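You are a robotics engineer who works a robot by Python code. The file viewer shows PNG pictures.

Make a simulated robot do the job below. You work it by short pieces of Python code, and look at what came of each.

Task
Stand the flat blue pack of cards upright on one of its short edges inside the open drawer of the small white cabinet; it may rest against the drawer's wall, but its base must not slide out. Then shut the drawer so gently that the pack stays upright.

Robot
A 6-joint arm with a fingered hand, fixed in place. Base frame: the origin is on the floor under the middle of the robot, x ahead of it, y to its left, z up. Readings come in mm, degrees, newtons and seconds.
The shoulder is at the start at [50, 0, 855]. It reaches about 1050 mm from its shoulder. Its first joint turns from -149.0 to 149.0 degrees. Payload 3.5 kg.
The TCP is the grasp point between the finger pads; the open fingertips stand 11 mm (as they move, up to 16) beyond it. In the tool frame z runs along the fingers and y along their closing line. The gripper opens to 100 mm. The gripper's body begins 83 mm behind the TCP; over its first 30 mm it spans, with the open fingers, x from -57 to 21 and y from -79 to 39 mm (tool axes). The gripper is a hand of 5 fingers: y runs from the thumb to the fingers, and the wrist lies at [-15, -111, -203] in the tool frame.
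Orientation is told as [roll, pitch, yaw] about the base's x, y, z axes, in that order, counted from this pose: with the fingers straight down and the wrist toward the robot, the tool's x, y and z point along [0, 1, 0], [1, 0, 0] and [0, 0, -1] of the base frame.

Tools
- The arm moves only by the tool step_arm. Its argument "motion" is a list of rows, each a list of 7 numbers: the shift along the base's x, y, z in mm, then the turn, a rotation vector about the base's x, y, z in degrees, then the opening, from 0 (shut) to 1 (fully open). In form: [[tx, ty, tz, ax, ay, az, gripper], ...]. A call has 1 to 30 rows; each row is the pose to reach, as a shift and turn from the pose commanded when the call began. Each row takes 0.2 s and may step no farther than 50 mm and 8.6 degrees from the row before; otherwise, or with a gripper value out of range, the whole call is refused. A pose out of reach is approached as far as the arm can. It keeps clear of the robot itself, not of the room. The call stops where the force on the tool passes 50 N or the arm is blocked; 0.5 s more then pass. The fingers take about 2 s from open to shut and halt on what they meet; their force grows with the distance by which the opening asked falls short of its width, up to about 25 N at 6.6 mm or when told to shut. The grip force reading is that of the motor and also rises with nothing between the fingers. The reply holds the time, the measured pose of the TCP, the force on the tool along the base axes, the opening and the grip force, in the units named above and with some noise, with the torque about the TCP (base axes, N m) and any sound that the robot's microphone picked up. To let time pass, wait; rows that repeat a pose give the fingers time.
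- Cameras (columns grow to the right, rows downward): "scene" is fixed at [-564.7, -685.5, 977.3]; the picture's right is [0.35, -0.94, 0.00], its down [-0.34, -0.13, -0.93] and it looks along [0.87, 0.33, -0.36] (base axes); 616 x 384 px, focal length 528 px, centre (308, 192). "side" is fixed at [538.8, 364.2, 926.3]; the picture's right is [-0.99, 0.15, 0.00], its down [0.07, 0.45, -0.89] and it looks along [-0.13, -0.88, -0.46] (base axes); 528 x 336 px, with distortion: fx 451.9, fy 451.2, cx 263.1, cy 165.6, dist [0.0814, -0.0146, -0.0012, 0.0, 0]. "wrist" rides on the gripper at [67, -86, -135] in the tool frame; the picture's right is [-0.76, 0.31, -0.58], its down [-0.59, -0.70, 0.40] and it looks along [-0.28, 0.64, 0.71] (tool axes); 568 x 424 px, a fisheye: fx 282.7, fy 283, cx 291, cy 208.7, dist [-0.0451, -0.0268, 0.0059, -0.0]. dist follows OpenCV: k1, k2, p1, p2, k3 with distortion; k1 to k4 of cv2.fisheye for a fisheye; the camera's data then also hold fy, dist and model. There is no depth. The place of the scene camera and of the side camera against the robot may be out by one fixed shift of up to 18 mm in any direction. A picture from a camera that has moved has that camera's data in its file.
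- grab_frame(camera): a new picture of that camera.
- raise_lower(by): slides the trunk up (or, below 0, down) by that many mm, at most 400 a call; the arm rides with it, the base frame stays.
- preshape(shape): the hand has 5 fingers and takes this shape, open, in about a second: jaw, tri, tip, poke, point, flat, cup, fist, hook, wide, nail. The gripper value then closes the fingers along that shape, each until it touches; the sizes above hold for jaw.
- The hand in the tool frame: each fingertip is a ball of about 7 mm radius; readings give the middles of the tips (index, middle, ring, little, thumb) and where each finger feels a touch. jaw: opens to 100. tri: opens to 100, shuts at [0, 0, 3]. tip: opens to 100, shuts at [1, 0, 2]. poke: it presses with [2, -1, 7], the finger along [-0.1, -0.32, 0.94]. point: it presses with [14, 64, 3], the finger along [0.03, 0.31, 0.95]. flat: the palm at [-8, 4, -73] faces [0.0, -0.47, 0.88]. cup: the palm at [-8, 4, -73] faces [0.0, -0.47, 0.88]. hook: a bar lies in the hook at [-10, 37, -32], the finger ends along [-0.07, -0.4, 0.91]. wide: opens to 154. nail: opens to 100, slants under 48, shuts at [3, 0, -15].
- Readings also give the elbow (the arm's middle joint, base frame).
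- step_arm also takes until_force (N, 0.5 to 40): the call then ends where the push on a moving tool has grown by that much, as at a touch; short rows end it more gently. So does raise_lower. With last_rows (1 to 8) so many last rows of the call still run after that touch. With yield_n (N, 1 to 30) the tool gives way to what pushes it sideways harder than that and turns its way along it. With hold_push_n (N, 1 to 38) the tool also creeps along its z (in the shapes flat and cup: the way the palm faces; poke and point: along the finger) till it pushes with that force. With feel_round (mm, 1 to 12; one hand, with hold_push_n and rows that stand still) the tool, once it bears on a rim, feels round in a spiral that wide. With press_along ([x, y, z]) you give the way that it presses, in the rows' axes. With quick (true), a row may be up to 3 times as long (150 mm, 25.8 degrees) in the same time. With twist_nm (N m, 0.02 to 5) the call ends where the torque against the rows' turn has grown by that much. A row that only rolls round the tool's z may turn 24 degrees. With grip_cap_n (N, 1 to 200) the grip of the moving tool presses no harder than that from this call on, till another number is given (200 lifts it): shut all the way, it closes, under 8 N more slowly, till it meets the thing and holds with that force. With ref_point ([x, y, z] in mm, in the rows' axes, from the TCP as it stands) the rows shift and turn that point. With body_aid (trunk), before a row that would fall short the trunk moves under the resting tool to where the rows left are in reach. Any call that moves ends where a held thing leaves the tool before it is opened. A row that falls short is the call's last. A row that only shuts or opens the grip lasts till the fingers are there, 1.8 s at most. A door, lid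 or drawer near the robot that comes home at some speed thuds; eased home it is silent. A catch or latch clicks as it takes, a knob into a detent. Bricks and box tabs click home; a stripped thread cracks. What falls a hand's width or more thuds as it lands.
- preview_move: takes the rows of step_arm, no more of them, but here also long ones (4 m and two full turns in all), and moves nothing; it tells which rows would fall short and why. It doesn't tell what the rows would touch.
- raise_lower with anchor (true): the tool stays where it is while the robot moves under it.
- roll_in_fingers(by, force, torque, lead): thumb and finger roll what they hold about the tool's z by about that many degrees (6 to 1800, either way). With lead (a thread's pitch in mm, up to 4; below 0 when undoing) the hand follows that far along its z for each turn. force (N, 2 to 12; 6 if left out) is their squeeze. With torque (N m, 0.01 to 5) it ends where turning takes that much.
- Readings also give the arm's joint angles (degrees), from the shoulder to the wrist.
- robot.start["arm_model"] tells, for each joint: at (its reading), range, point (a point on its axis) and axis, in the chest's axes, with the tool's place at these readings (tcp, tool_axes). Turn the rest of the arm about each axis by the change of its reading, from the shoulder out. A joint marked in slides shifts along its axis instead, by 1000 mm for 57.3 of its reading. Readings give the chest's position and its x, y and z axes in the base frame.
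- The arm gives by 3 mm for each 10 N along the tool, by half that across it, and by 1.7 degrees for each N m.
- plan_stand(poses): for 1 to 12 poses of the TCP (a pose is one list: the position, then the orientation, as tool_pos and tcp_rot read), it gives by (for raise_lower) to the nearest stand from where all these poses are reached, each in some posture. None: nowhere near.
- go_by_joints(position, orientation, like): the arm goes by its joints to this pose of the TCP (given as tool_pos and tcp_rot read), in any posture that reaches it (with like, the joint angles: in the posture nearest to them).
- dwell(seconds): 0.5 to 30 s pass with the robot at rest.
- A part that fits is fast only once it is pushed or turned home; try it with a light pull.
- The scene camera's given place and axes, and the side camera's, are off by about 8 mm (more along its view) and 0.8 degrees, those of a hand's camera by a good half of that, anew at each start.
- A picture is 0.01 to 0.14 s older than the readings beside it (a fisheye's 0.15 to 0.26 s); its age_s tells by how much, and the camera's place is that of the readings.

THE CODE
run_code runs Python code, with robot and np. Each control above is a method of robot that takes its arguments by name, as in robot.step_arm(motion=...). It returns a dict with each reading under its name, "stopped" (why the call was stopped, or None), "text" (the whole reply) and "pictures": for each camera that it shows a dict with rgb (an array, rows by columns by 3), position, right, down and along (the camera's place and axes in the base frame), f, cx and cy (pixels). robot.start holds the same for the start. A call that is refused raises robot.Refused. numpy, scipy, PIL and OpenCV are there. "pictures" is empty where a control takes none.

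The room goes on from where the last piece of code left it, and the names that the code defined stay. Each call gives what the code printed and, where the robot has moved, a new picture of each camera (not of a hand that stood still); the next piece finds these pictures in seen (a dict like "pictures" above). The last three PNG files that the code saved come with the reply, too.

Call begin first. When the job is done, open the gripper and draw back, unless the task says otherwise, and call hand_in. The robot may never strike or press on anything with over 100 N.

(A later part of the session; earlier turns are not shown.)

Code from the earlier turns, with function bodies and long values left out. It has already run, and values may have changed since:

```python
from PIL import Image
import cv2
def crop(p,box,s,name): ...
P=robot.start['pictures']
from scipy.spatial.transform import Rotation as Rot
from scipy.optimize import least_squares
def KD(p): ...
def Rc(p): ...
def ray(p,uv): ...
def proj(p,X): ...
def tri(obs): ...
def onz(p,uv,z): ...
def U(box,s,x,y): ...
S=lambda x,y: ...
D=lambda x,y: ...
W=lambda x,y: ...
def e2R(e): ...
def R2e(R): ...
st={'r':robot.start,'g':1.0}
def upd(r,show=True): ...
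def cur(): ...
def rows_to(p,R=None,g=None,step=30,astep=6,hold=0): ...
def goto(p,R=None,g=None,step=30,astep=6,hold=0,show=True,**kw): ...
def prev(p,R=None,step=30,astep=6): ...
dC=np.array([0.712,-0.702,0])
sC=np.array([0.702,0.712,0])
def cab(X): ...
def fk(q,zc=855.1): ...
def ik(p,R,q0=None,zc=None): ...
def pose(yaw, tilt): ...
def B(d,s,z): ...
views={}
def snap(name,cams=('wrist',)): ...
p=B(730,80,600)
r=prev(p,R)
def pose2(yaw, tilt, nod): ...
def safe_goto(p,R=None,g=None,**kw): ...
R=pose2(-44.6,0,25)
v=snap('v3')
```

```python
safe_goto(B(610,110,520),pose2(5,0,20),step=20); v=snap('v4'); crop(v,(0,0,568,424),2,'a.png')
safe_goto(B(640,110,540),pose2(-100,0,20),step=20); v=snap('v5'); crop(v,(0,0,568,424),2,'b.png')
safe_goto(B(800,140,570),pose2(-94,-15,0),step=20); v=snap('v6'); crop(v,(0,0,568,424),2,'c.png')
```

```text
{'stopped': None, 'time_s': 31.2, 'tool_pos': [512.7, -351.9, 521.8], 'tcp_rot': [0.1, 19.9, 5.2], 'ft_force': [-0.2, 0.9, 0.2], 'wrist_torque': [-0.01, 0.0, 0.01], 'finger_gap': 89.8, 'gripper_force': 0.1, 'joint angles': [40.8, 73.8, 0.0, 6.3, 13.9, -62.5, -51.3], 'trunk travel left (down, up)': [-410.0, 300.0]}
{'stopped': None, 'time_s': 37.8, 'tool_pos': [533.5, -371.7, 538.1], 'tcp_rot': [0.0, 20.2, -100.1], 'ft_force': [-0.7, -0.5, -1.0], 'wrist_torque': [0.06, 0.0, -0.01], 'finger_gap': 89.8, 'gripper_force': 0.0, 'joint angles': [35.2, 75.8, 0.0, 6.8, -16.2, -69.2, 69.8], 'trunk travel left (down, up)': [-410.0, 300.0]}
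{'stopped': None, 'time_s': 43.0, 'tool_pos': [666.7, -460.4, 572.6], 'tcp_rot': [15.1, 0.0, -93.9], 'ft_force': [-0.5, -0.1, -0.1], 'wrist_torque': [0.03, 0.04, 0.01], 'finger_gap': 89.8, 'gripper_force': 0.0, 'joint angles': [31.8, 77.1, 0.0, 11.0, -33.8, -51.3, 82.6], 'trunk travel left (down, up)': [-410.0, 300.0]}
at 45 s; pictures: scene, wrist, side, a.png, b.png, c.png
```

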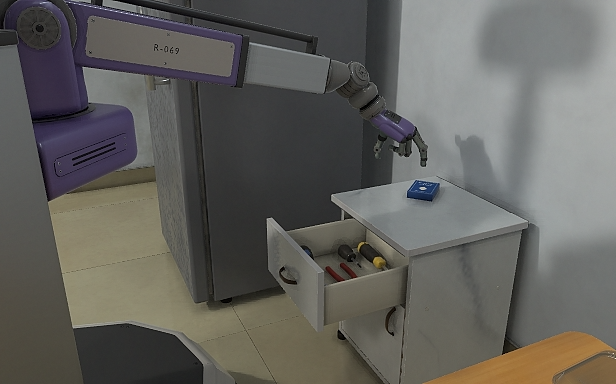

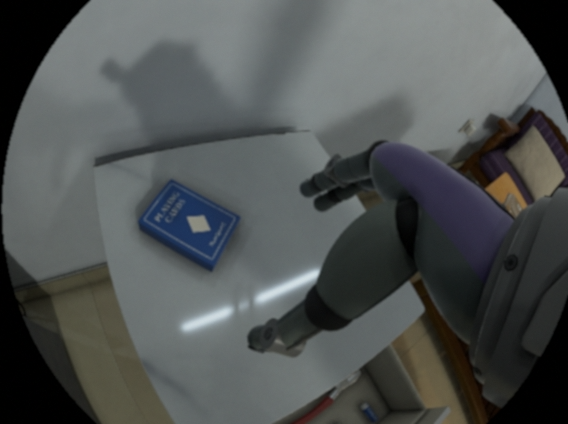

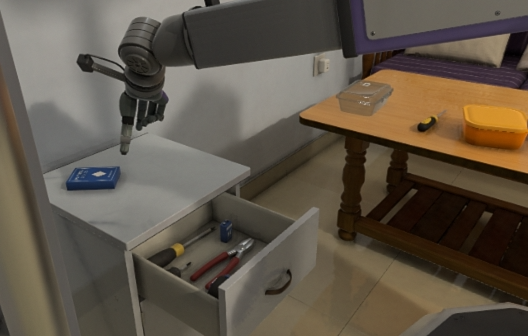

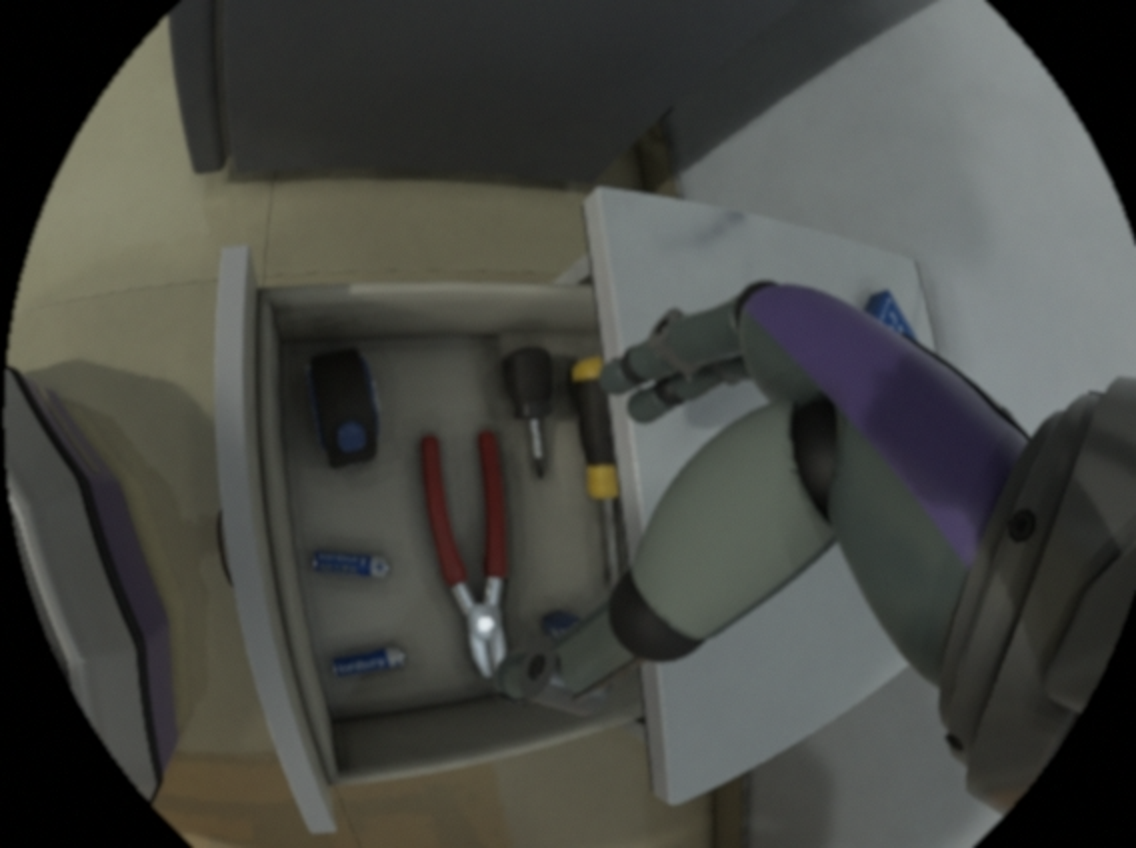

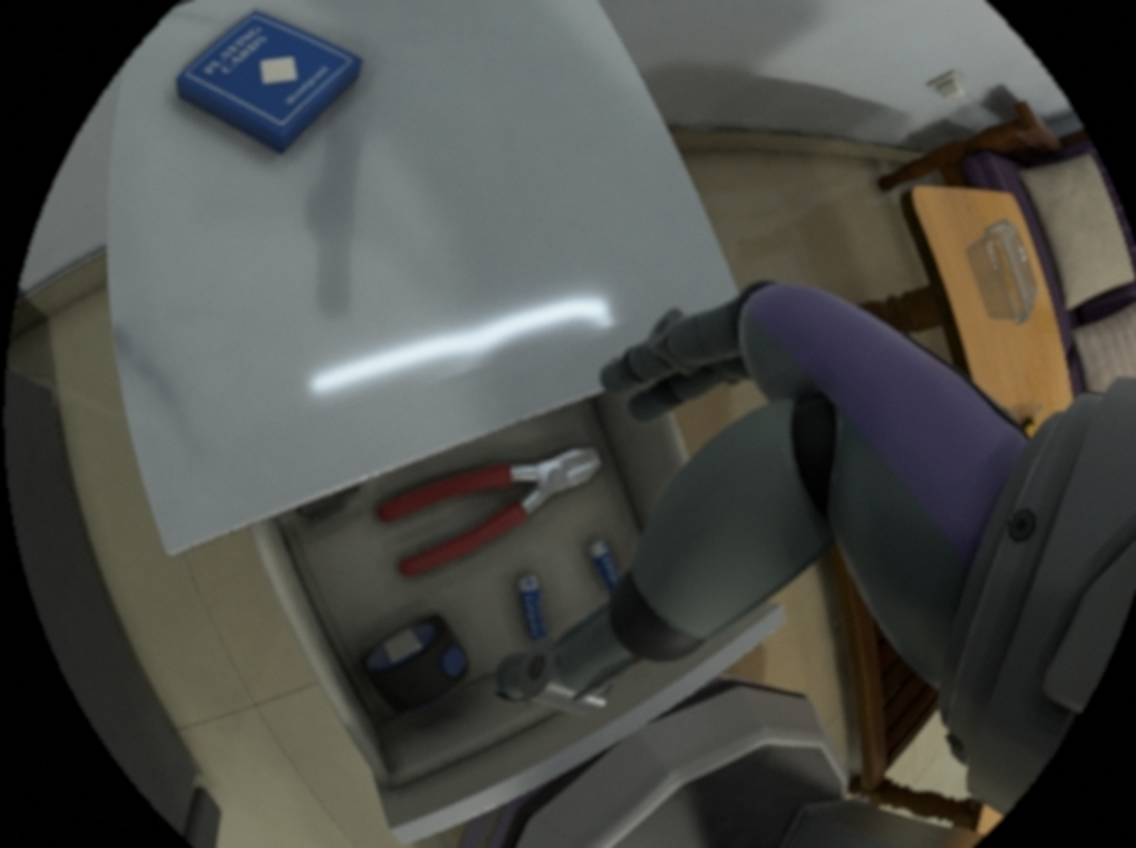

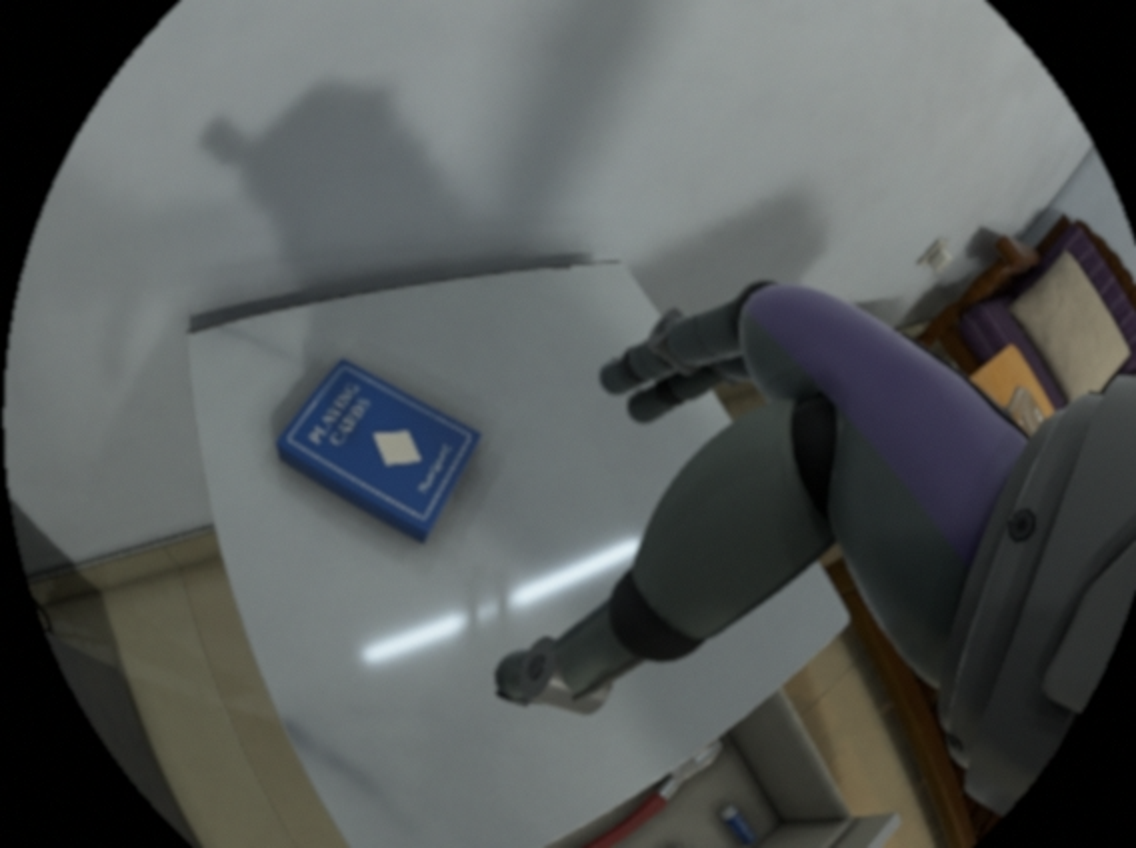

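```python
def h(x,y): return U((0,0),2,x,y)
obs2={
'v1':dict(FL=(104,452),FR=(606,772),BL=(416,150),dia=(447,294),p1=(216,688),p2=(237,643),piv=(371,755),but=(180,754),pd=(397,224),pc=(477,235)),
'v2':dict(FL=(219,121),BR=(876,163),p1=(307,394),p2=(342,347),piv=(467,477),but=(241,461),fL=(54,461),fR=(487,776),stub=(405,329),A1=(359,515),A2=(434,566)),
'v3':dict(FL=(348,107),BR=(975,188),dia=(761,11),p1=(424,405),p2=(463,355),piv=(596,492),but=(368,488),fL=(142,512),fR=(630,790),stub=(532,338),A1=(484,535),A2=(558,579)),
'v4':dict(FL=(599,186),FR=(672,805),BL=(914,258),p1=(430,443),p2=(487,440),piv=(485,624),but=(351,437),fL=(222,248),fR=(310,832),stub=(540,475),A1=(380,567),A2=(397,658)),
'v5':dict(FL=(170,555),dia=(279,70),p1=(409,567),p2=(387,512),piv=(553,476),but=(454,661),fR=(785,622),A1=(528,583),A2=(599,549),pd=(178,80),pc=(256,11),pb=(361,60),pa=(282,129)),
'v6':dict(BL=(189,333),BR=(620,262),FR=(850,622),dia=(397,448),pd=(279,440),pc=(344,360),pb=(481,435),pa=(426,528)),
}
OBS=[(views[k+'_wrist'],n,h(*uv)) for k,o in obs2.items() for n,uv in o.items()]
for n,xy in dict(FL=(487,68),FR=(668,760),BL=(950,120),fL=(110,135),fR=(178,828),dia=(886,231),p1=(322,408),p2=(392,403),but=(236,367),piv=(409,635)).items(): OBS.append((P['wrist'],n,W(*xy)[1]))
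for n,xy in dict(FL=(326,139),FR=(636,361),BR=(1113,245),BL=(745,64),fL=(68,235),fR=(274,449),pa=(629,124),pb=(729,138),pc=(759,92),pd=(664,80),dia=(691,114),p1=(312,434),p2=(370,420),stub=(445,430),hL=(133,431),hR=(185,491)).items(): OBS.append((P['scene'],n,S(*xy)[1]))
for n,xy in dict(FL=(387,532),FR=(880,232),BR=(475,90),fL=(778,720),fR=(1156,396),pa=(340,286),pb=(359,226),pc=(181,231),pd=(146,289),dia=(276,257),p1=(712,706),p2=(651,673),piv=(848,548),stub=(643,610),hL=(943,732),hR=(1036,641)).items(): OBS.append((P['side'],n,D(*xy)[1]))
names=sorted({o[1] for o in OBS})
def kind(p): return {'fisheye':0,'radial':2}.get(p.get('model'),1)
def corr(p,c=None):
    c=(CAL if c is None else c)[kind(p)]
    q=dict(p);R=Rc(p); u,_,vt=np.linalg.svd(R);R=u@vt
    q['position']=np.array(p['position'])+R.T@c[:3]
    R2=Rot.from_rotvec(c[3:],degrees=True).as_matrix()@R
    q['right'],q['down'],q['along']=R2
    return q
X0=np.array([tri([(p,uv) for p,n,uv in OBS if n==m])[0] for m in names])
def res(x):
    c=x[:18].reshape(3,6);X=x[18:].reshape(-1,3);out=[]
    for p,n,uv in OBS: out+=list((proj(corr(p,c),X[names.index(n)])[0]-uv)/0.7)
    out+=list(c[0]/[4,4,4,.5,.5,.5])+list(c[1]/[12,12,15,.8,.8,.8])+list(c[2]/[12,12,15,.8,.8,.8])
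    return np.array(out)
sol=least_squares(res,np.r_[np.zeros(18),X0.ravel()],loss='soft_l1')
CAL=sol.x[:18].reshape(3,6);XX=dict(zip(names,sol.x[18:].reshape(-1,3)))
print(np.round(CAL,2).tolist()); rr=res(sol.x)[:-18].reshape(-1,2)*.7; print('rms',np.sqrt((rr**2).mean()))
for (p,n,uv),e in zip(OBS,rr):
    if np.hypot(*e)>1.5: print(kind(p),n,uv,e)
for n in names: print(n,XX[n],cab(XX[n]))
v=views['v6_wrist'];t,Rt=v['tcp']
for f in st['r']['fingertips']: print(f,proj(corr(v),t+Rt@f)*2+.5,proj(v,t+Rt@f)*2+.5)
def ortho(v,z,d0=470,d1=740,s0=-70,s1=270,k=3):
    dd,ss=np.meshgrid(np.arange(d0,d1,1/k),np.arange(s1,s0,-1/k))
    X=dd.reshape(-1,1)*dC+ss.reshape(-1,1)*sC+[0,0,z]
    uv=proj(corr(v),X).astype(np.float32).reshape(dd.shape+(2,))
    im=cv2.remap(v['rgb'],uv[...,0],uv[...,1],cv2.INTER_CUBIC)
    im=np.clip(im*1.5,0,255).astype(np.uint8)
    for d in range(int(np.ceil(d0/20)*20),int(d1),20):
        x=int((d-d0)*k);cv2.line(im,(x,0),(x,8),(255,255,0),1);cv2.putText(im,str(d),(x-12,20),0,.35,(255,255,0))
        for s in range(int(np.ceil(s0/20)*20),int(s1),20): cv2.circle(im,(x,int((s1-s)*k)),1,(255,255,0),-1)
    for s in range(int(np.ceil(s0/20)*20),int(s1),20): cv2.putText(im,str(s),(0,int((s1-s)*k)+4),0,.35,(255,255,0))
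    return im
zf=XX['p1'][2]-5
Image.fromarray(ortho(views['v4_wrist'],zf)).save('a.png');Image.fromarray(ortho(views['v3_wrist'],zf)).save('b.png')
```

```text
[[-6.42, 3.14, -6.71, 0.34, -0.33, -0.11], [-16.05, 14.69, -0.44, 0.19, -0.37, -0.26], [5.83, 6.98, -7.63, 0.27, -0.15, -0.02]]
rms 0.7584151184291119
0 fL (26.75, 230.25) [-1.6  2.2]
0 p1 (211.75, 202.25) [1.6 0.1]
0 FL (299.25, 92.75) [-1.3  1.2]
0 FR (335.75, 402.25) [-1.6 -0.3]
0 BL (456.75, 128.75) [0.1 1.7]
0 pa (140.75, 64.25) [-0.2  2.1]
0 FR (424.75, 310.75) [-1.  -1.2]
0 fR (124.125, 306.625) [ 2.6 -6.4]
2 pa (114.625, 181.125) [-2.4 -0.6]
A1 [ 450.  -341.6  305.4] [560.2  72.7 305.4]
A2 [ 406.1 -386.4  306.9] [560.4  10.  306.9]
BL [ 911.8 -524.2  446.4] [1017.1  266.8  446.4]
BR [ 667.6 -770.7  445.2] [1016.4  -80.1  445.2]
FL [ 669.2 -283.4  446.9] [675.4 268.  446.9]
FR [ 425.6 -529.4  445. ] [674.7 -78.2 445. ]
but [ 498.8 -275.3  355. ] [548.4 154.2 355. ]
dia [ 747.3 -510.5  465.5] [890.5 161.2 465.5]
fL [ 512.6 -165.4  426.1] [481.1 242.1 426.1]
fR [ 305.  -371.7  424.4] [478.1 -50.5 424.4]
hL [ 435.6 -239.1  341.4] [478.  135.6 341.4]
hR [ 381.9 -292.8  341.8] [477.4  59.6 341.8]
p1 [ 537.5 -318.4  300. ] [606.2 150.6 300. ]
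p2 [ 566.5 -347.9  299.5] [647.6 149.9 299.5]
pa [ 716.2 -477.3  465.1] [845.1 162.9 465.1]
pb [ 710.3 -539.5  465.8] [884.5 114.4 465.8]
pc [ 799.8 -546.3  466.3] [953.  172.5 466.3]
pd [ 805.  -483.7  465.3] [912.7 220.7 465.3]
piv [ 461.6 -423.1  304.4] [625.7  22.8 304.4]
stub [ 571.8 -394.9  300.3] [684.3 120.2 300.3]
[8.3, 55.5, -0.1] [[622.6 375.9]] [[609.5 386.7]]
[-8.8, 57.2, 4.0] [[649.5 404.6]] [[638.  416.2]]
[-25.3, -15.6, -39.8] [[737.2 561.6]] [[722.7 584.3]]
[-32.9, -15.0, -48.1] [[777.5 564.8]] [[765.1 588. ]]
[0.1, -57.4, 2.5] [[529.2 676.2]] [[505.9 698.9]]
at 45 s; pictures: a.png, b.png
```

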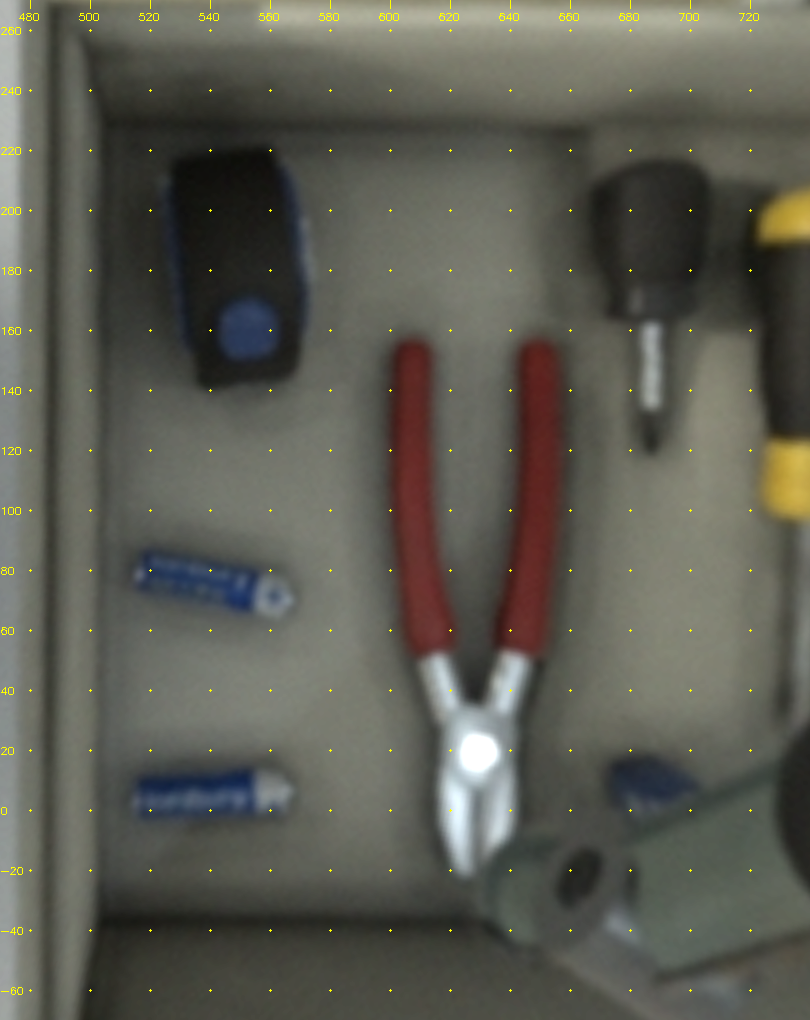

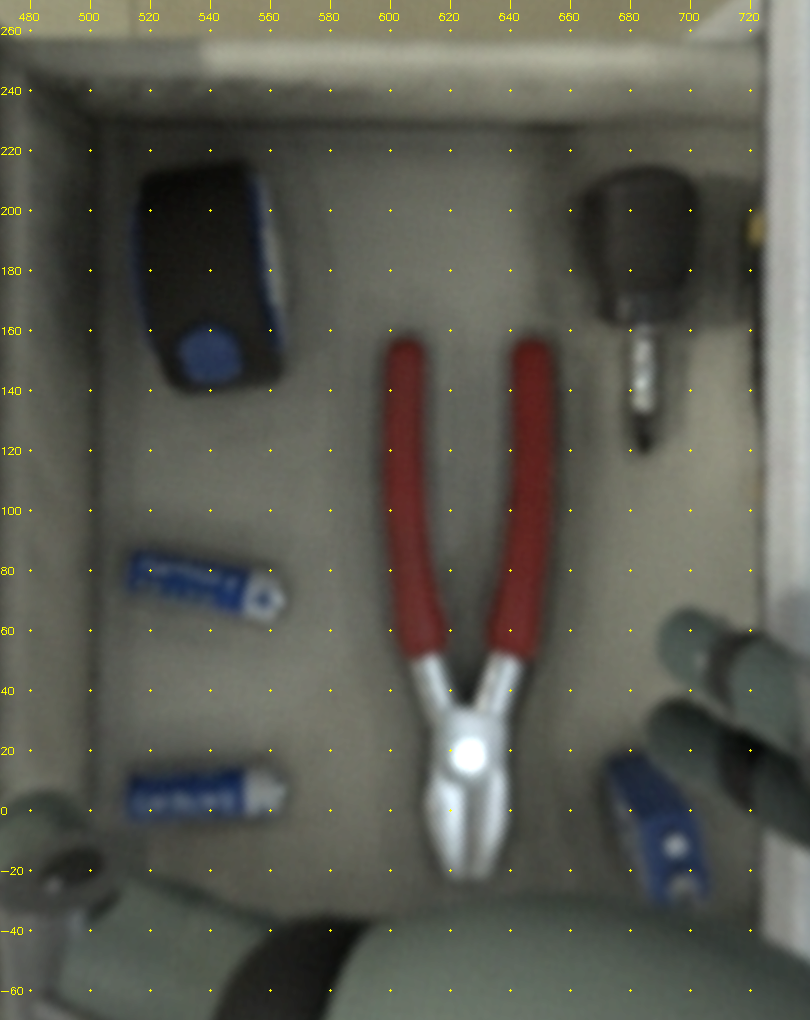

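```python
safe_goto(B(780,60,500),pose2(-60,0,0),step=20)
snap('v7',('wrist','scene','side'))
p,R=cur()
r=goto(p-[0,0,60],None,step=2.5,until_force=2.0)
print(r['text'])
p,R=cur()
for f in r['fingertips']: print(p+R@f)
r=upd(robot.dwell(seconds=0.5));p,R=cur()
for f in r['fingertips']: print(p+R@f)
snap('v8',('wrist','scene','side'))
goto(p+[0,0,40],None,step=10)
```

```text
{'stopped': None, 'time_s': 49.1, 'tool_pos': [597.9, -506.0, 497.6], 'tcp_rot': [0.1, -0.1, -59.9], 'ft_force': [-0.3, 0.3, -0.5], 'wrist_torque': [-0.03, 0.01, 0.01], 'finger_gap': 89.8, 'gripper_force': 0.1, 'joint angles': [41.0, 71.4, 0.0, 10.8, -18.9, -37.3, 30.6], 'trunk travel left (down, up)': [-410.0, 300.0]}
{'stopped': "stopped in row 17: the force on the tool changed by as much as was asked; the commanded pose now lies on the row's line, as far along as the tool got", 'time_s': 55.9, 'tool_pos': [597.8, -506.8, 460.2], 'tcp_rot': [0.1, -0.2, -60.0], 'ft_force': [-0.4, 0.1, 1.5], 'wrist_torque': [-0.03, 0.01, -0.04], 'finger_gap': 89.8, 'gripper_force': 0.0, 'joint angles': [41.0, 68.5, 0.0, 11.6, -20.4, -34.6, 32.4], 'trunk travel left (down, up)': [-409.0, 301.0]}
time_s: 55.9
tool_pos: [597.8, -506.8, 460.2]
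tcp_rot: [0.1, -0.2, -60.0]
ft_force: [-0.4, 0.1, 1.5]
wrist_torque: [-0.03, 0.01, -0.04]
finger_gap: 89.8
gripper_force: 0.0
shape: tri
fingertips: [[8.3, 55.5, -0.1], [-8.8, 57.2, 4.0], [-25.3, -15.6, -39.8], [-32.9, -15.0, -48.1], [0.1, -57.4, 2.5]]
joint angles: [41.0, 68.5, 0.0, 11.6, -20.4, -34.6, 32.4]
elbow: [459.3, -356.0, 702.1]
joints allow a turn about the tool's z of: [90.0, -110.0]
trunk travel left (down, up): [-409.0, 301.0]
chest position: [-0.3, -0.4, 913.0]
chest axes: [[1.0, 0.0, -0.0005], [0.0, 1.0, 0.0004], [0.0005, -0.0004, 1.0]]
stopped in row 17: the force on the tool changed by as much as was asked; the commanded pose now lies on the row's line, as far along as the tool got
[ 632.7 -550.7  460.5]
[ 618.8 -560.7  456.4]
[ 568.  -505.9  499.9]
[ 561.7 -510.2  508.2]
[ 569.2 -457.   457.5]
{'stopped': None, 'time_s': 56.8, 'tool_pos': [597.8, -506.8, 460.3], 'tcp_rot': [0.1, -0.2, -60.0], 'ft_force': [-0.7, 0.1, 0.5], 'wrist_torque': [0.05, 0.01, -0.04], 'finger_gap': 89.8, 'gripper_force': 0.1, 'joint angles': [41.0, 68.5, 0.0, 11.6, -20.4, -34.6, 32.4], 'trunk travel left (down, up)': [-409.0, 301.0]}
[ 632.7 -550.7  460.6]
[ 618.8 -560.7  456.5]
[ 568.  -505.9  500. ]
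[ 561.7 -510.2  508.3]
[ 569.2 -457.   457.6]
{'stopped': None, 'time_s': 60.9, 'tool_pos': [598.4, -506.0, 499.8], 'tcp_rot': [0.1, -0.2, -60.0], 'ft_force': [0.6, -0.2, 0.1], 'wrist_torque': [-0.04, -0.01, -0.01], 'finger_gap': 89.8, 'gripper_force': 0.1, 'joint angles': [41.0, 71.6, 0.0, 10.8, -18.9, -37.5, 30.7], 'trunk travel left (down, up)': [-409.0, 301.0]}
at 61 s; pictures: scene, wrist, side
```

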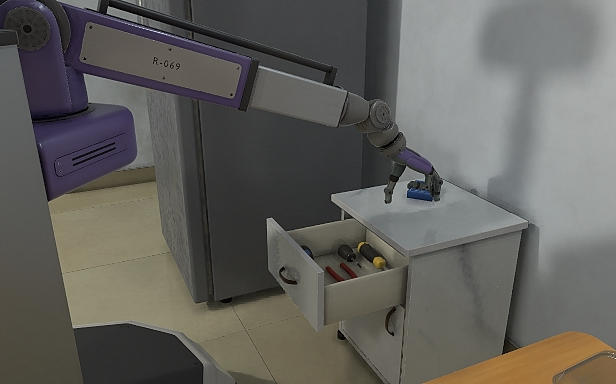

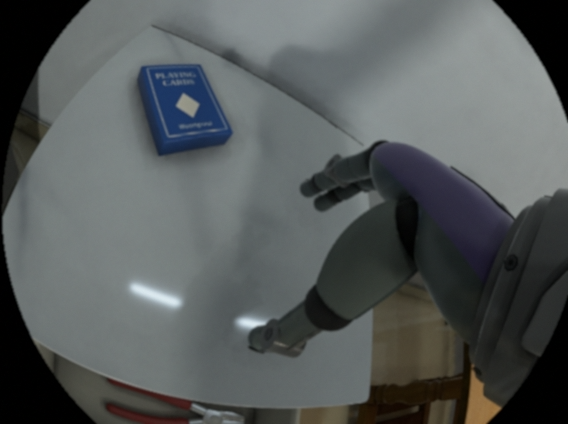

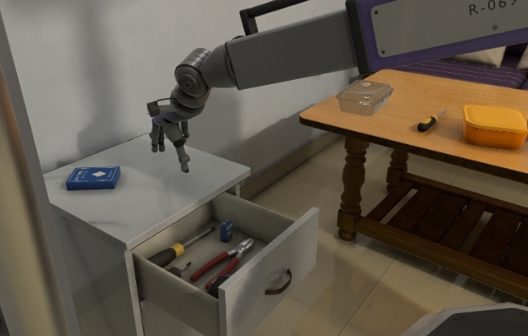

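```python
crop(views['v8_scene'],(360,150,470,240),8,'a.png');crop(views['v8_side'],(120,110,230,220),8,'b.png');crop(views['v8_wrist'],(220,150,380,380),5,'c.png')
t,Rt=views['v8_wrist']['tcp']
for f in st['r']['fingertips']:
    X=t+Rt@f
    print((proj(corr(views['v8_scene']),X)-[360,150]+.5)*8,(proj(corr(views['v8_side']),X)-[120,110]+.5)*8,(proj(corr(views['v8_wrist']),X)-[220,150]+.5)*5)
```

```text
[[579.4 466.5]] [[295.2 432.3]] [[458.9 198.5]]
[[605.8 500.8]] [[349.6 425.9]] [[525.8 269.9]]
[[403.  403.5]] [[520.4 360.3]] [[743.4 664.8]]
[[416.1 386.5]] [[542.  323.8]] [[843.6 672.9]]
[[229.6 512.9]] [[528.5 589. ]] [[226.1 948.7]]
at 61 s; pictures: a.png, b.png, c.png
```

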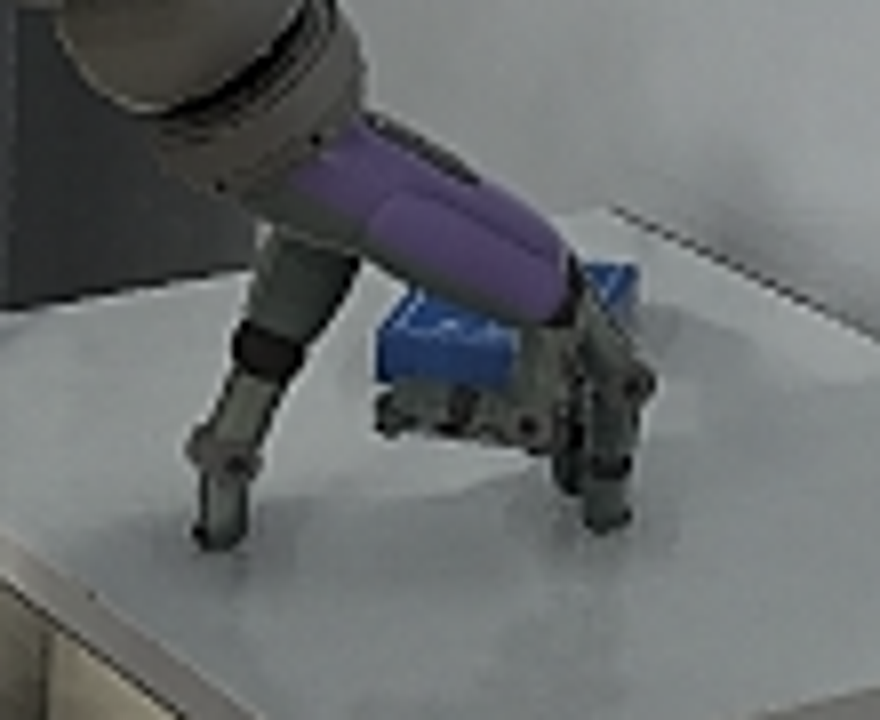

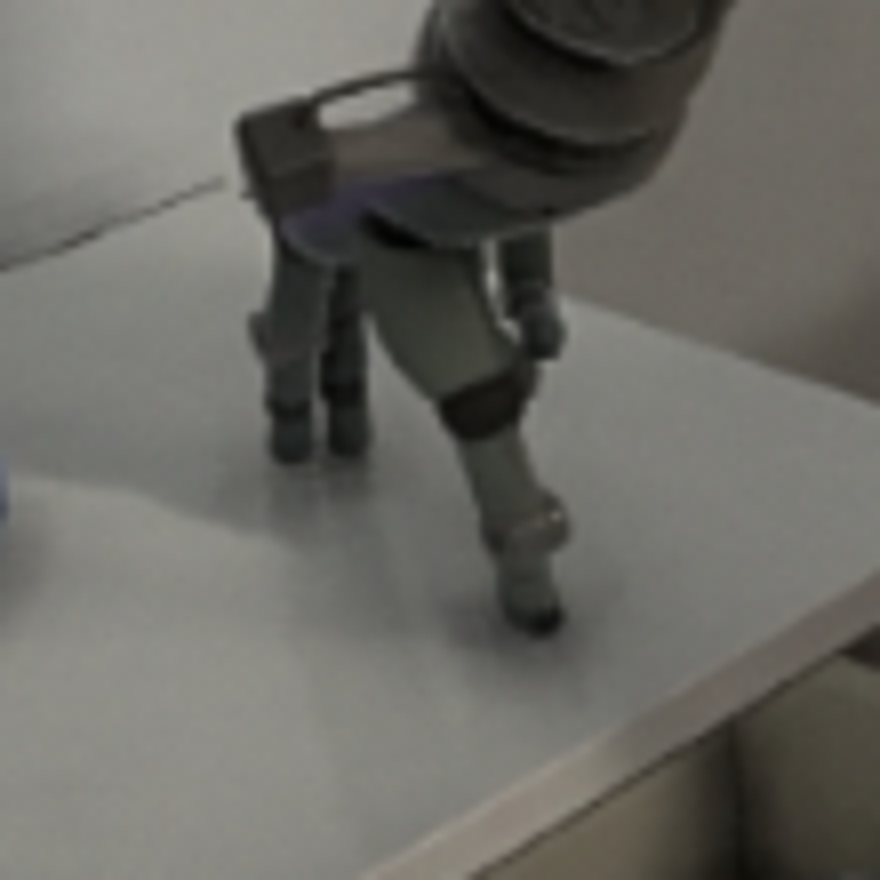

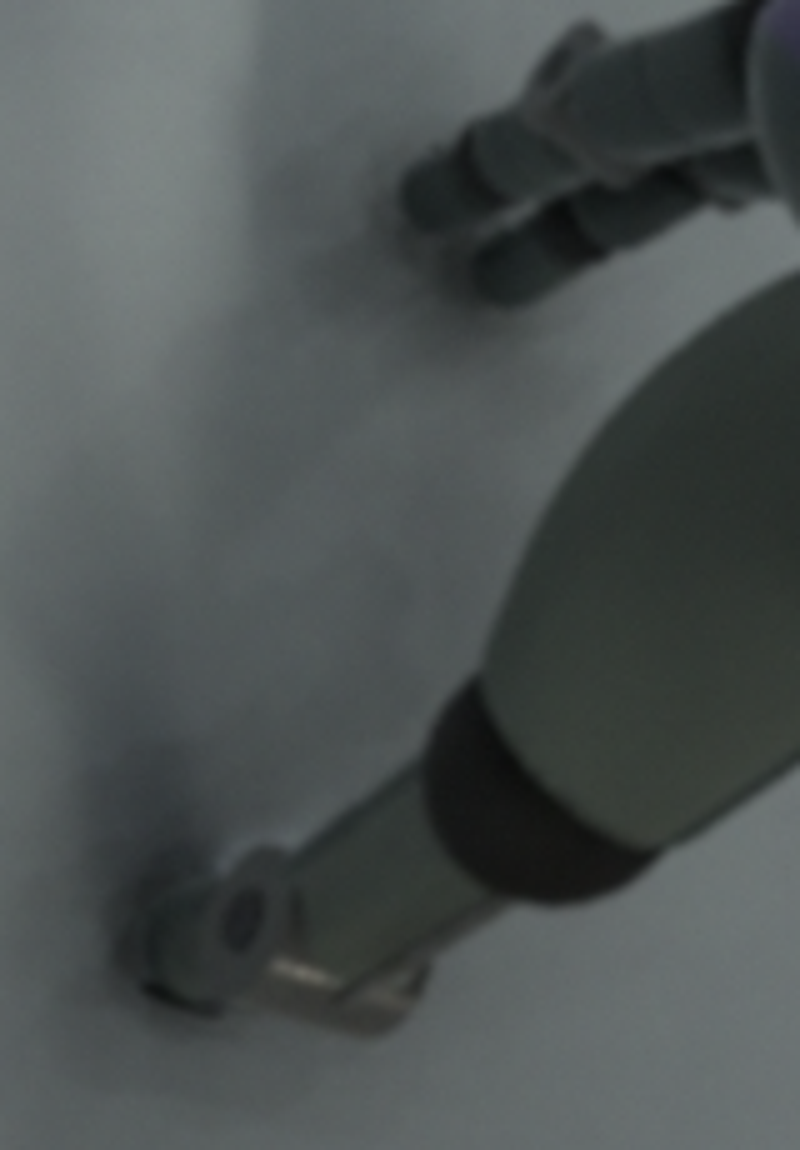

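```python
ft=[np.array(f) for f in st['r']['fingertips']]
t,Rt=views['v8_wrist']['tcp']
KN=[(views['v8_wrist'],t+Rt@ft[0],U((220,150),5,440,195)),(views['v8_wrist'],t+Rt@ft[1],U((220,150),5,510,268)),(views['v8_wrist'],t+Rt@ft[4],U((220,150),5,192,960)),
(views['v8_scene'],t+Rt@ft[1],U((360,150),8,607,510)),(views['v8_scene'],t+Rt@ft[4],U((360,150),8,221,527)),
(views['v8_side'],t+Rt@ft[0],U((120,110),8,291,443)),(views['v8_side'],t+Rt@ft[1],U((120,110),8,349,437)),(views['v8_side'],t+Rt@ft[4],U((120,110),8,531,605))]
OBS=[o for o in OBS if not(o[1]=='fR' and o[0] is P['wrist'])]
def res2(x):
    c=x[:18].reshape(3,6);X=x[18:].reshape(-1,3);out=list(res(x))
    for p,Xk,uv in KN: out+=list((proj(corr(p,c),Xk)[0]-uv)/0.7)
    for n in('FL','FR','BL','BR'): out.append((X[names.index(n)][2]-449.3)/0.7)
    return np.array(out)
sol=least_squares(res2,sol.x,loss='soft_l1')
CAL=sol.x[:18].reshape(3,6);XX=dict(zip(names,sol.x[18:].reshape(-1,3)))
print(np.round(CAL,2).tolist()); rr=res(sol.x)[:-18].reshape(-1,2)*.7; print('rms',np.sqrt((rr**2).mean())); print(res2(sol.x)[-20:]*.7)
for n in names: print(n,XX[n],cab(XX[n]))
def box_pts(c,Rb,dims):
    return np.array([c+Rb@(np.array([i,j,k])*dims/2) for i in(-1,1) for j in(-1,1) for k in(-1,1)])
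EDG=[(a,b) for a in range(8) for b in range(a+1,8) if bin(a^b).count('1')==1]
def overlay(v,boxes=(),pts=(),box=None,s=4,name='a.png'):
    q=corr(v)
    if box is None:
        uv=np.vstack([proj(q,b) for b in boxes]); lo=uv.min(0)-25;hi=uv.max(0)+25
        box=(int(max(lo[0],0)),int(max(lo[1],0)),int(min(hi[0],v['rgb'].shape[1])),int(min(hi[1],v['rgb'].shape[0])))
        s=int(max(2,min(10,900/max(box[2]-box[0],box[3]-box[1]))))
    im=Image.fromarray(v['rgb']).crop(box); im=np.array(im.resize((im.width*s,im.height*s),Image.BICUBIC))
    im=(255*(im/255.)**.75).astype(np.uint8)
    T=lambda X:((proj(q,X)-box[:2]+.5)*s-.5)
    for b in boxes:
        for i,j in EDG:
            L=T(np.linspace(b[i],b[j],8)); cv2.polylines(im,[np.round(L).astype(np.int32)],False,(255,255,0),1)
    for X in pts: cv2.circle(im,tuple(np.round(T(X)[0]).astype(int).tolist()),3,(255,0,0),-1)
    if name: Image.fromarray(im).save(name); print(name,box,s)
    return im
pc_=(XX['pa']+XX['pb']+XX['pc']+XX['pd'])/4
u=(XX['pc']+XX['pd']-XX['pa']-XX['pb'])/2;w=(XX['pa']+XX['pd']-XX['pb']-XX['pc'])/2
print(pc_,np.linalg.norm(u),np.linalg.norm(w),np.degrees(np.arctan2(u[1],u[0])),np.degrees(np.arctan2(w[1],w[0])))
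DIM=np.array([90,63.5,18.]);ZT=449.4
Rb=Rot.from_euler('z',-4.7,degrees=True).as_matrix()
bx=box_pts(np.r_[pc_[:2],ZT+9],Rb,DIM)
overlay(views['v6_wrist'],[bx],name='a.png');overlay(views['v8_wrist'],[bx],name='b.png');overlay(views['v0_side'],[bx],name='c.png');
```

```text
[[-3.69, 3.48, -7.47, 0.25, -0.17, -0.1], [-11.02, 7.08, 7.64, 0.38, -0.22, -0.34], [4.03, 6.28, -0.47, 0.12, -0.17, 0.1]]
rms 0.6326245331538595
[ 0.7  0.6  0.3  0.3  2.6 -3.2  0.   0.2  0.9 -0.3  0.4 -0.1 -0.  -0.2 -0.3 -0.5  0.6 -0.1 -0.  -0.2]
A1 [ 450.7 -342.2  310.6] [561.1  72.7 310.6]
A2 [ 406.8 -387.1  310.8] [561.4   9.9 310.8]
BL [ 909.6 -523.3  449.3] [1015.   265.9  449.3]
BR [ 666.5 -767.8  449.1] [1013.5  -78.8  449.1]
FL [ 667.9 -284.5  449.9] [675.2 266.3 449.9]
FR [ 426.9 -528.6  449.2] [675.  -76.7 449.2]
but [ 498.6 -276.4  358.6] [549.  153.2 358.6]
dia [ 745.4 -509.9  468.8] [888.7 160.3 468.8]
fL [ 512.7 -167.7  430. ] [482.7 240.5 430. ]
fR [ 308.5 -372.4  429.7] [481.  -48.6 429.7]
hL [ 436.5 -240.8  346.6] [479.8 135.  346.6]
hR [ 383.4 -294.2  347. ] [479.4  59.7 347. ]
p1 [ 537.1 -319.3  305.3] [606.6 149.8 305.3]
p2 [ 566.  -348.4  304.7] [647.6 149.2 304.7]
pa [ 714.3 -476.6  468.5] [843.2 162.1 468.5]
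pb [ 708.6 -538.6  469.2] [882.6 114.  469.2]
pc [ 797.9 -545.5  469.5] [951.1 171.7 469.5]
pd [ 802.7 -483.   468.6] [910.6 219.6 468.6]
piv [ 462.  -423.3  308.9] [626.1  23.  308.9]
stub [ 571.3 -395.1  305.4] [684.1 119.8 305.4]
[ 755.9 -510.9  468.9] 89.10159000792164 62.44577468077899 -4.285582142483988 85.167786688249
a.png (114, 154, 265, 296) 5
b.png (121, 9, 277, 151) 5
c.png (41, 141, 145, 215) 8
at 61 s; pictures: a.png, b.png, c.png
```

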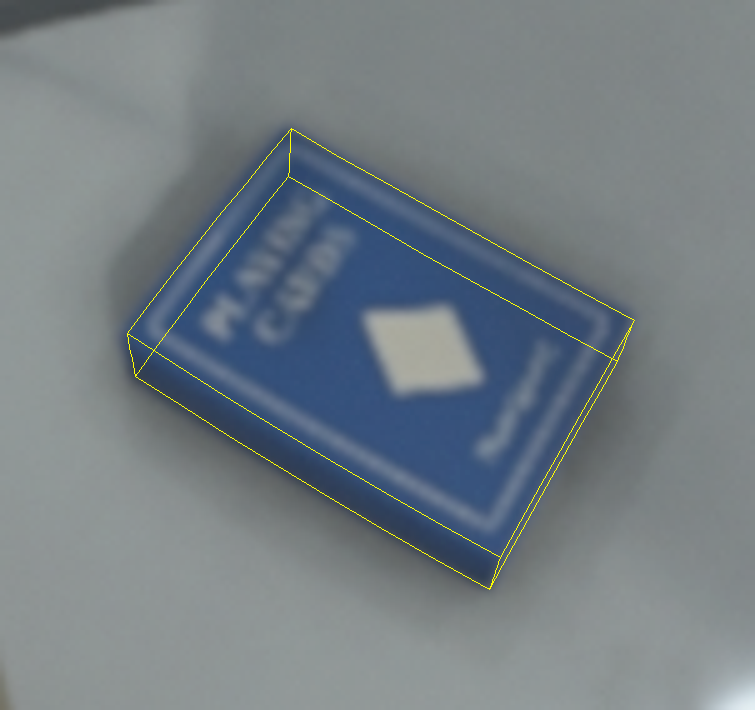

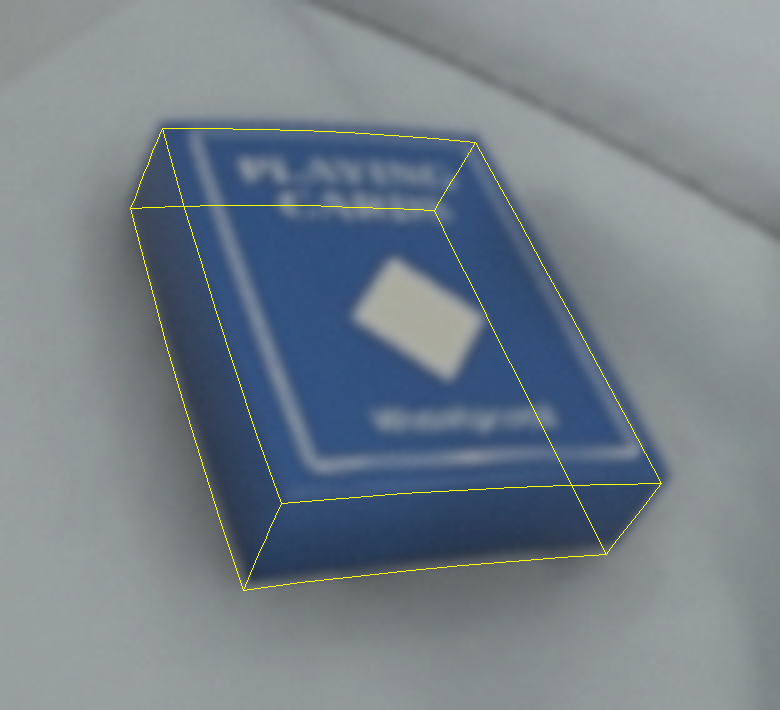

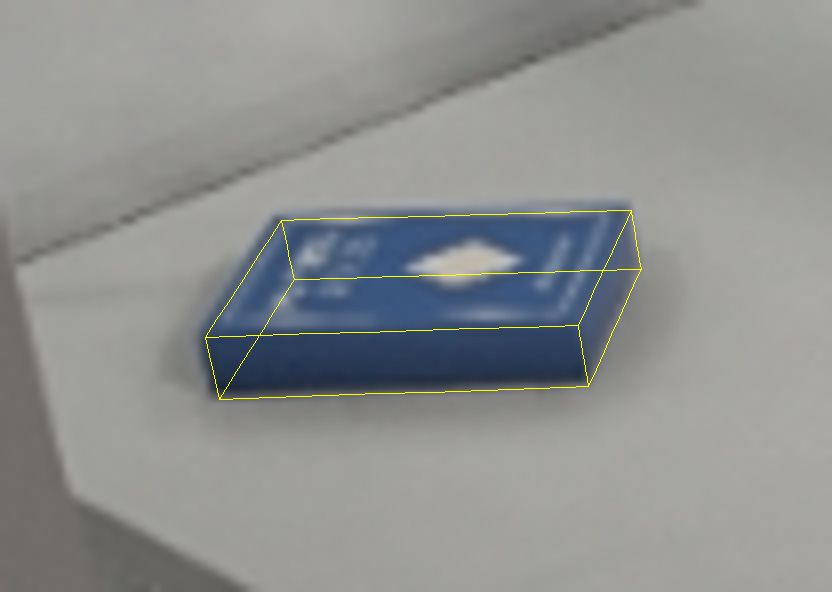

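```python
DIM=np.array([90,63.5,19.])
p,R=cur()
safe_goto(B(790,120,560),pose(-94.6,-8),step=20)
def grip(g,n=2,show=False,**kw):
    st['g']=g
    return upd(robot.step_arm(motion=[[0,0,0,0,0,0,float(g)]]*n,**kw),show)
FT={}
for sh in('tip','tri'):
    upd(robot.preshape(shape='jaw'),False);upd(robot.preshape(shape=sh),False)
    for g in(1,.9,.8,.7,.62,.5,.35,.2):
        r=grip(g,3); FT[sh,g]=np.array(r['fingertips']); print(sh,g,r['finger_gap'],r['gripper_force'],r['fingertips'])
    grip(1.0,3)
```

```text
{'stopped': None, 'time_s': 65.2, 'tool_pos': [645.6, -468.3, 559.6], 'tcp_rot': [7.7, 0.3, -94.8], 'ft_force': [-0.1, -0.3, 0.3], 'wrist_torque': [0.01, 0.03, 0.0], 'finger_gap': 89.8, 'gripper_force': 0.1, 'joint angles': [32.3, 77.0, 0.0, 11.6, -34.8, -57.2, 79.2], 'trunk travel left (down, up)': [-409.0, 301.0]}
tip 1 99.7 0.0 [[0.7, 54.9, -1.1], [-8.8, -11.4, -30.9], [-22.4, -16.6, -41.7], [-33.9, -15.5, -47.5], [0.1, -57.4, 2.5]]
tip 0.9 95.7 0.1 [[1.6, 51.7, 1.5], [-9.2, -11.3, -32.0], [-23.0, -17.5, -40.9], [-33.1, -15.9, -49.3], [0.6, -52.7, 3.0]]
tip 0.8 79.9 0.0 [[0.2, 46.3, 1.4], [-8.7, -12.3, -32.5], [-23.0, -17.5, -40.9], [-33.1, -15.9, -49.3], [-0.2, -48.0, 2.6]]
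tip 0.7 71.4 0.1 [[0.0, 42.4, 3.3], [-8.4, -10.6, -31.6], [-25.0, -17.3, -41.4], [-33.1, -15.9, -49.3], [0.2, -44.3, 2.2]]
tip 0.62 61.4 0.1 [[0.6, 38.8, 4.7], [-9.6, -12.5, -31.8], [-25.0, -17.3, -41.4], [-32.2, -15.4, -47.4], [0.0, -39.4, 3.3]]
tip 0.5 50.6 0.1 [[0.1, 31.3, 4.1], [-9.6, -12.5, -31.8], [-25.0, -17.3, -41.4], [-33.2, -16.2, -49.5], [0.6, -32.8, 3.0]]
tip 0.35 36.3 0.1 [[-0.2, 23.9, 4.5], [-9.6, -12.5, -31.8], [-25.0, -17.3, -41.4], [-33.2, -16.2, -49.5], [0.0, -25.3, 3.2]]
tip 0.2 19.4 0.0 [[0.4, 17.1, 4.1], [-9.6, -12.5, -31.8], [-25.0, -17.3, -41.4], [-34.1, -16.2, -49.4], [-0.3, -18.0, 2.9]]
tri 1 89.9 0.2 [[7.9, 55.1, 0.5], [-9.1, 56.9, 4.3], [-23.4, -16.3, -40.0], [-33.2, -16.1, -48.0], [-0.3, -58.2, 3.3]]
tri 0.9 91.2 0.1 [[8.2, 50.7, 1.4], [-8.5, 52.1, 4.6], [-23.4, -16.3, -40.0], [-33.2, -16.1, -48.0], [-0.2, -53.3, 3.0]]
tri 0.8 79.8 0.0 [[7.9, 47.1, 2.1], [-9.5, 46.2, 4.8], [-23.4, -16.8, -40.9], [-33.2, -16.1, -48.0], [0.7, -48.4, 3.4]]
tri 0.7 69.8 0.0 [[7.9, 42.4, 3.3], [-9.1, 42.1, 3.8], [-23.2, -15.6, -40.8], [-33.2, -16.0, -48.8], [-0.1, -42.2, 2.9]]
tri 0.62 64.9 0.0 [[8.7, 38.2, 4.1], [-9.2, 37.6, 3.5], [-23.4, -16.8, -40.6], [-32.7, -16.1, -47.9], [-0.5, -39.4, 2.5]]
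tri 0.5 52.7 0.0 [[8.2, 33.3, 4.0], [-8.1, 31.9, 4.0], [-23.4, -16.8, -40.6], [-34.5, -16.5, -49.0], [0.4, -32.8, 3.0]]
tri 0.35 35.2 0.2 [[9.5, 25.3, 3.3], [-9.1, 25.3, 4.8], [-23.4, -16.8, -40.6], [-34.5, -16.5, -49.0], [-0.2, -26.1, 3.4]]
tri 0.2 18.7 0.2 [[8.2, 17.2, 4.4], [-8.4, 17.8, 4.5], [-23.4, -16.8, -40.6], [-34.3, -15.5, -47.1], [0.2, -17.2, 2.0]]
at 95 s; pictures: scene, wrist, side
```

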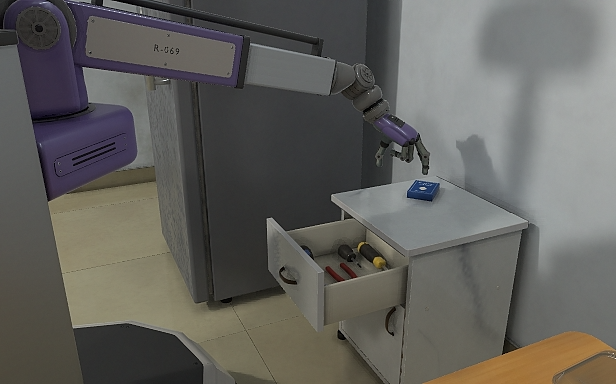

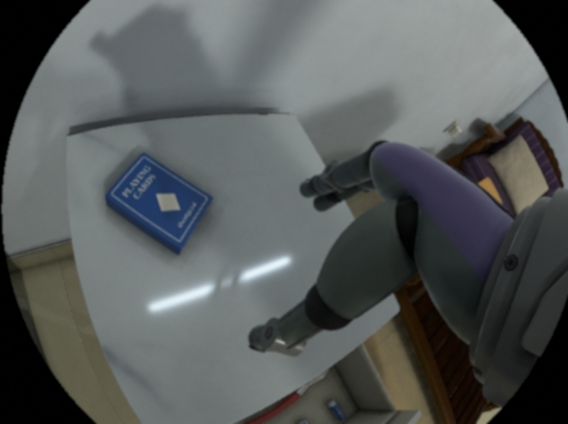

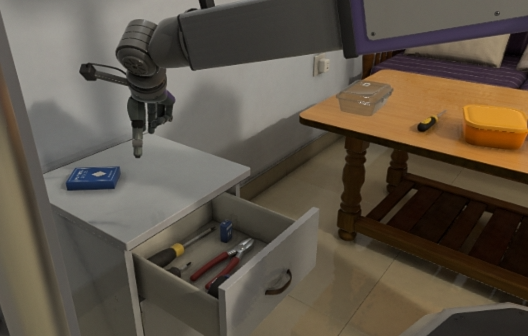

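```python
upd(robot.raise_lower(by=-200,anchor=True))
Rg=pose(-94.6,-7)
PC=np.array([755.9,-510.9,ZT+9.5])
def tips(r=None):
    r=r or st['r'];p,R=cur();return np.array([p+R@np.array(f) for f in r['fingertips']])
low=min((Rg@f)[2] for f in FT['tri',.8][[0,1,4]])
pg=np.r_[PC[:2]+[-1,0],ZT+8.3-low];print(pg,ik(pg,Rg))
safe_goto(pg+[0,0,45],Rg,0.9,step=20)
goto(pg+[0,0,30],Rg,step=10)
v=snap('g0',('wrist','side','scene'))
Rb=Rot.from_euler('z',-4.6,degrees=True).as_matrix();bx=box_pts(PC,Rb,DIM)
print((tips()-PC)@Rb)
overlay(v,[bx],tips()[[0,1,4]],box=(180,150,400,380),s=4);
```

```text
{'stopped': None, 'time_s': 98.9, 'tool_pos': [645.5, -468.2, 559.8], 'tcp_rot': [7.6, 0.4, -94.5], 'ft_force': [0.2, 0.1, 0.3], 'wrist_torque': [-0.01, 0.01, -0.05], 'finger_gap': 99.8, 'gripper_force': 0.0, 'joint angles': [32.3, 93.9, 0.0, 10.7, -30.3, -71.5, 68.8], 'trunk travel left (down, up)': [-209.0, 501.0]}
[ 754.9 -510.9  463.6] (array([ 30.5,  86.1,   0. ,  17.4, -33. , -66.2,  74.6]), np.float64(2.209500615189455e-24))
{'stopped': None, 'time_s': 100.8, 'tool_pos': [754.7, -512.7, 507.2], 'tcp_rot': [6.8, -0.2, -94.6], 'ft_force': [0.4, -0.7, -0.4], 'wrist_torque': [0.01, 0.02, -0.03], 'finger_gap': 88.3, 'gripper_force': 0.0, 'joint angles': [30.6, 89.4, 0.0, 17.3, -32.5, -69.0, 72.7], 'trunk travel left (down, up)': [-209.0, 501.0]}
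{'stopped': None, 'time_s': 101.6, 'tool_pos': [755.1, -511.2, 492.8], 'tcp_rot': [7.2, 0.0, -94.6], 'ft_force': [0.2, 0.8, -0.7], 'wrist_torque': [0.0, 0.02, 0.03], 'finger_gap': 88.3, 'gripper_force': 0.0, 'joint angles': [30.5, 88.5, 0.0, 17.3, -32.4, -67.9, 73.5], 'trunk travel left (down, up)': [-209.0, 501.0]}
[[  8.4 -51.3  33.8]
 [ -9.3 -52.8  30.3]
 [-29.1  16.4  71.2]
 [-39.7  15.8  78.3]
 [ -0.6  53.1  30.9]]
a.png (180, 150, 400, 380) 4
at 102 s; pictures: scene, wrist, side, a.png
```

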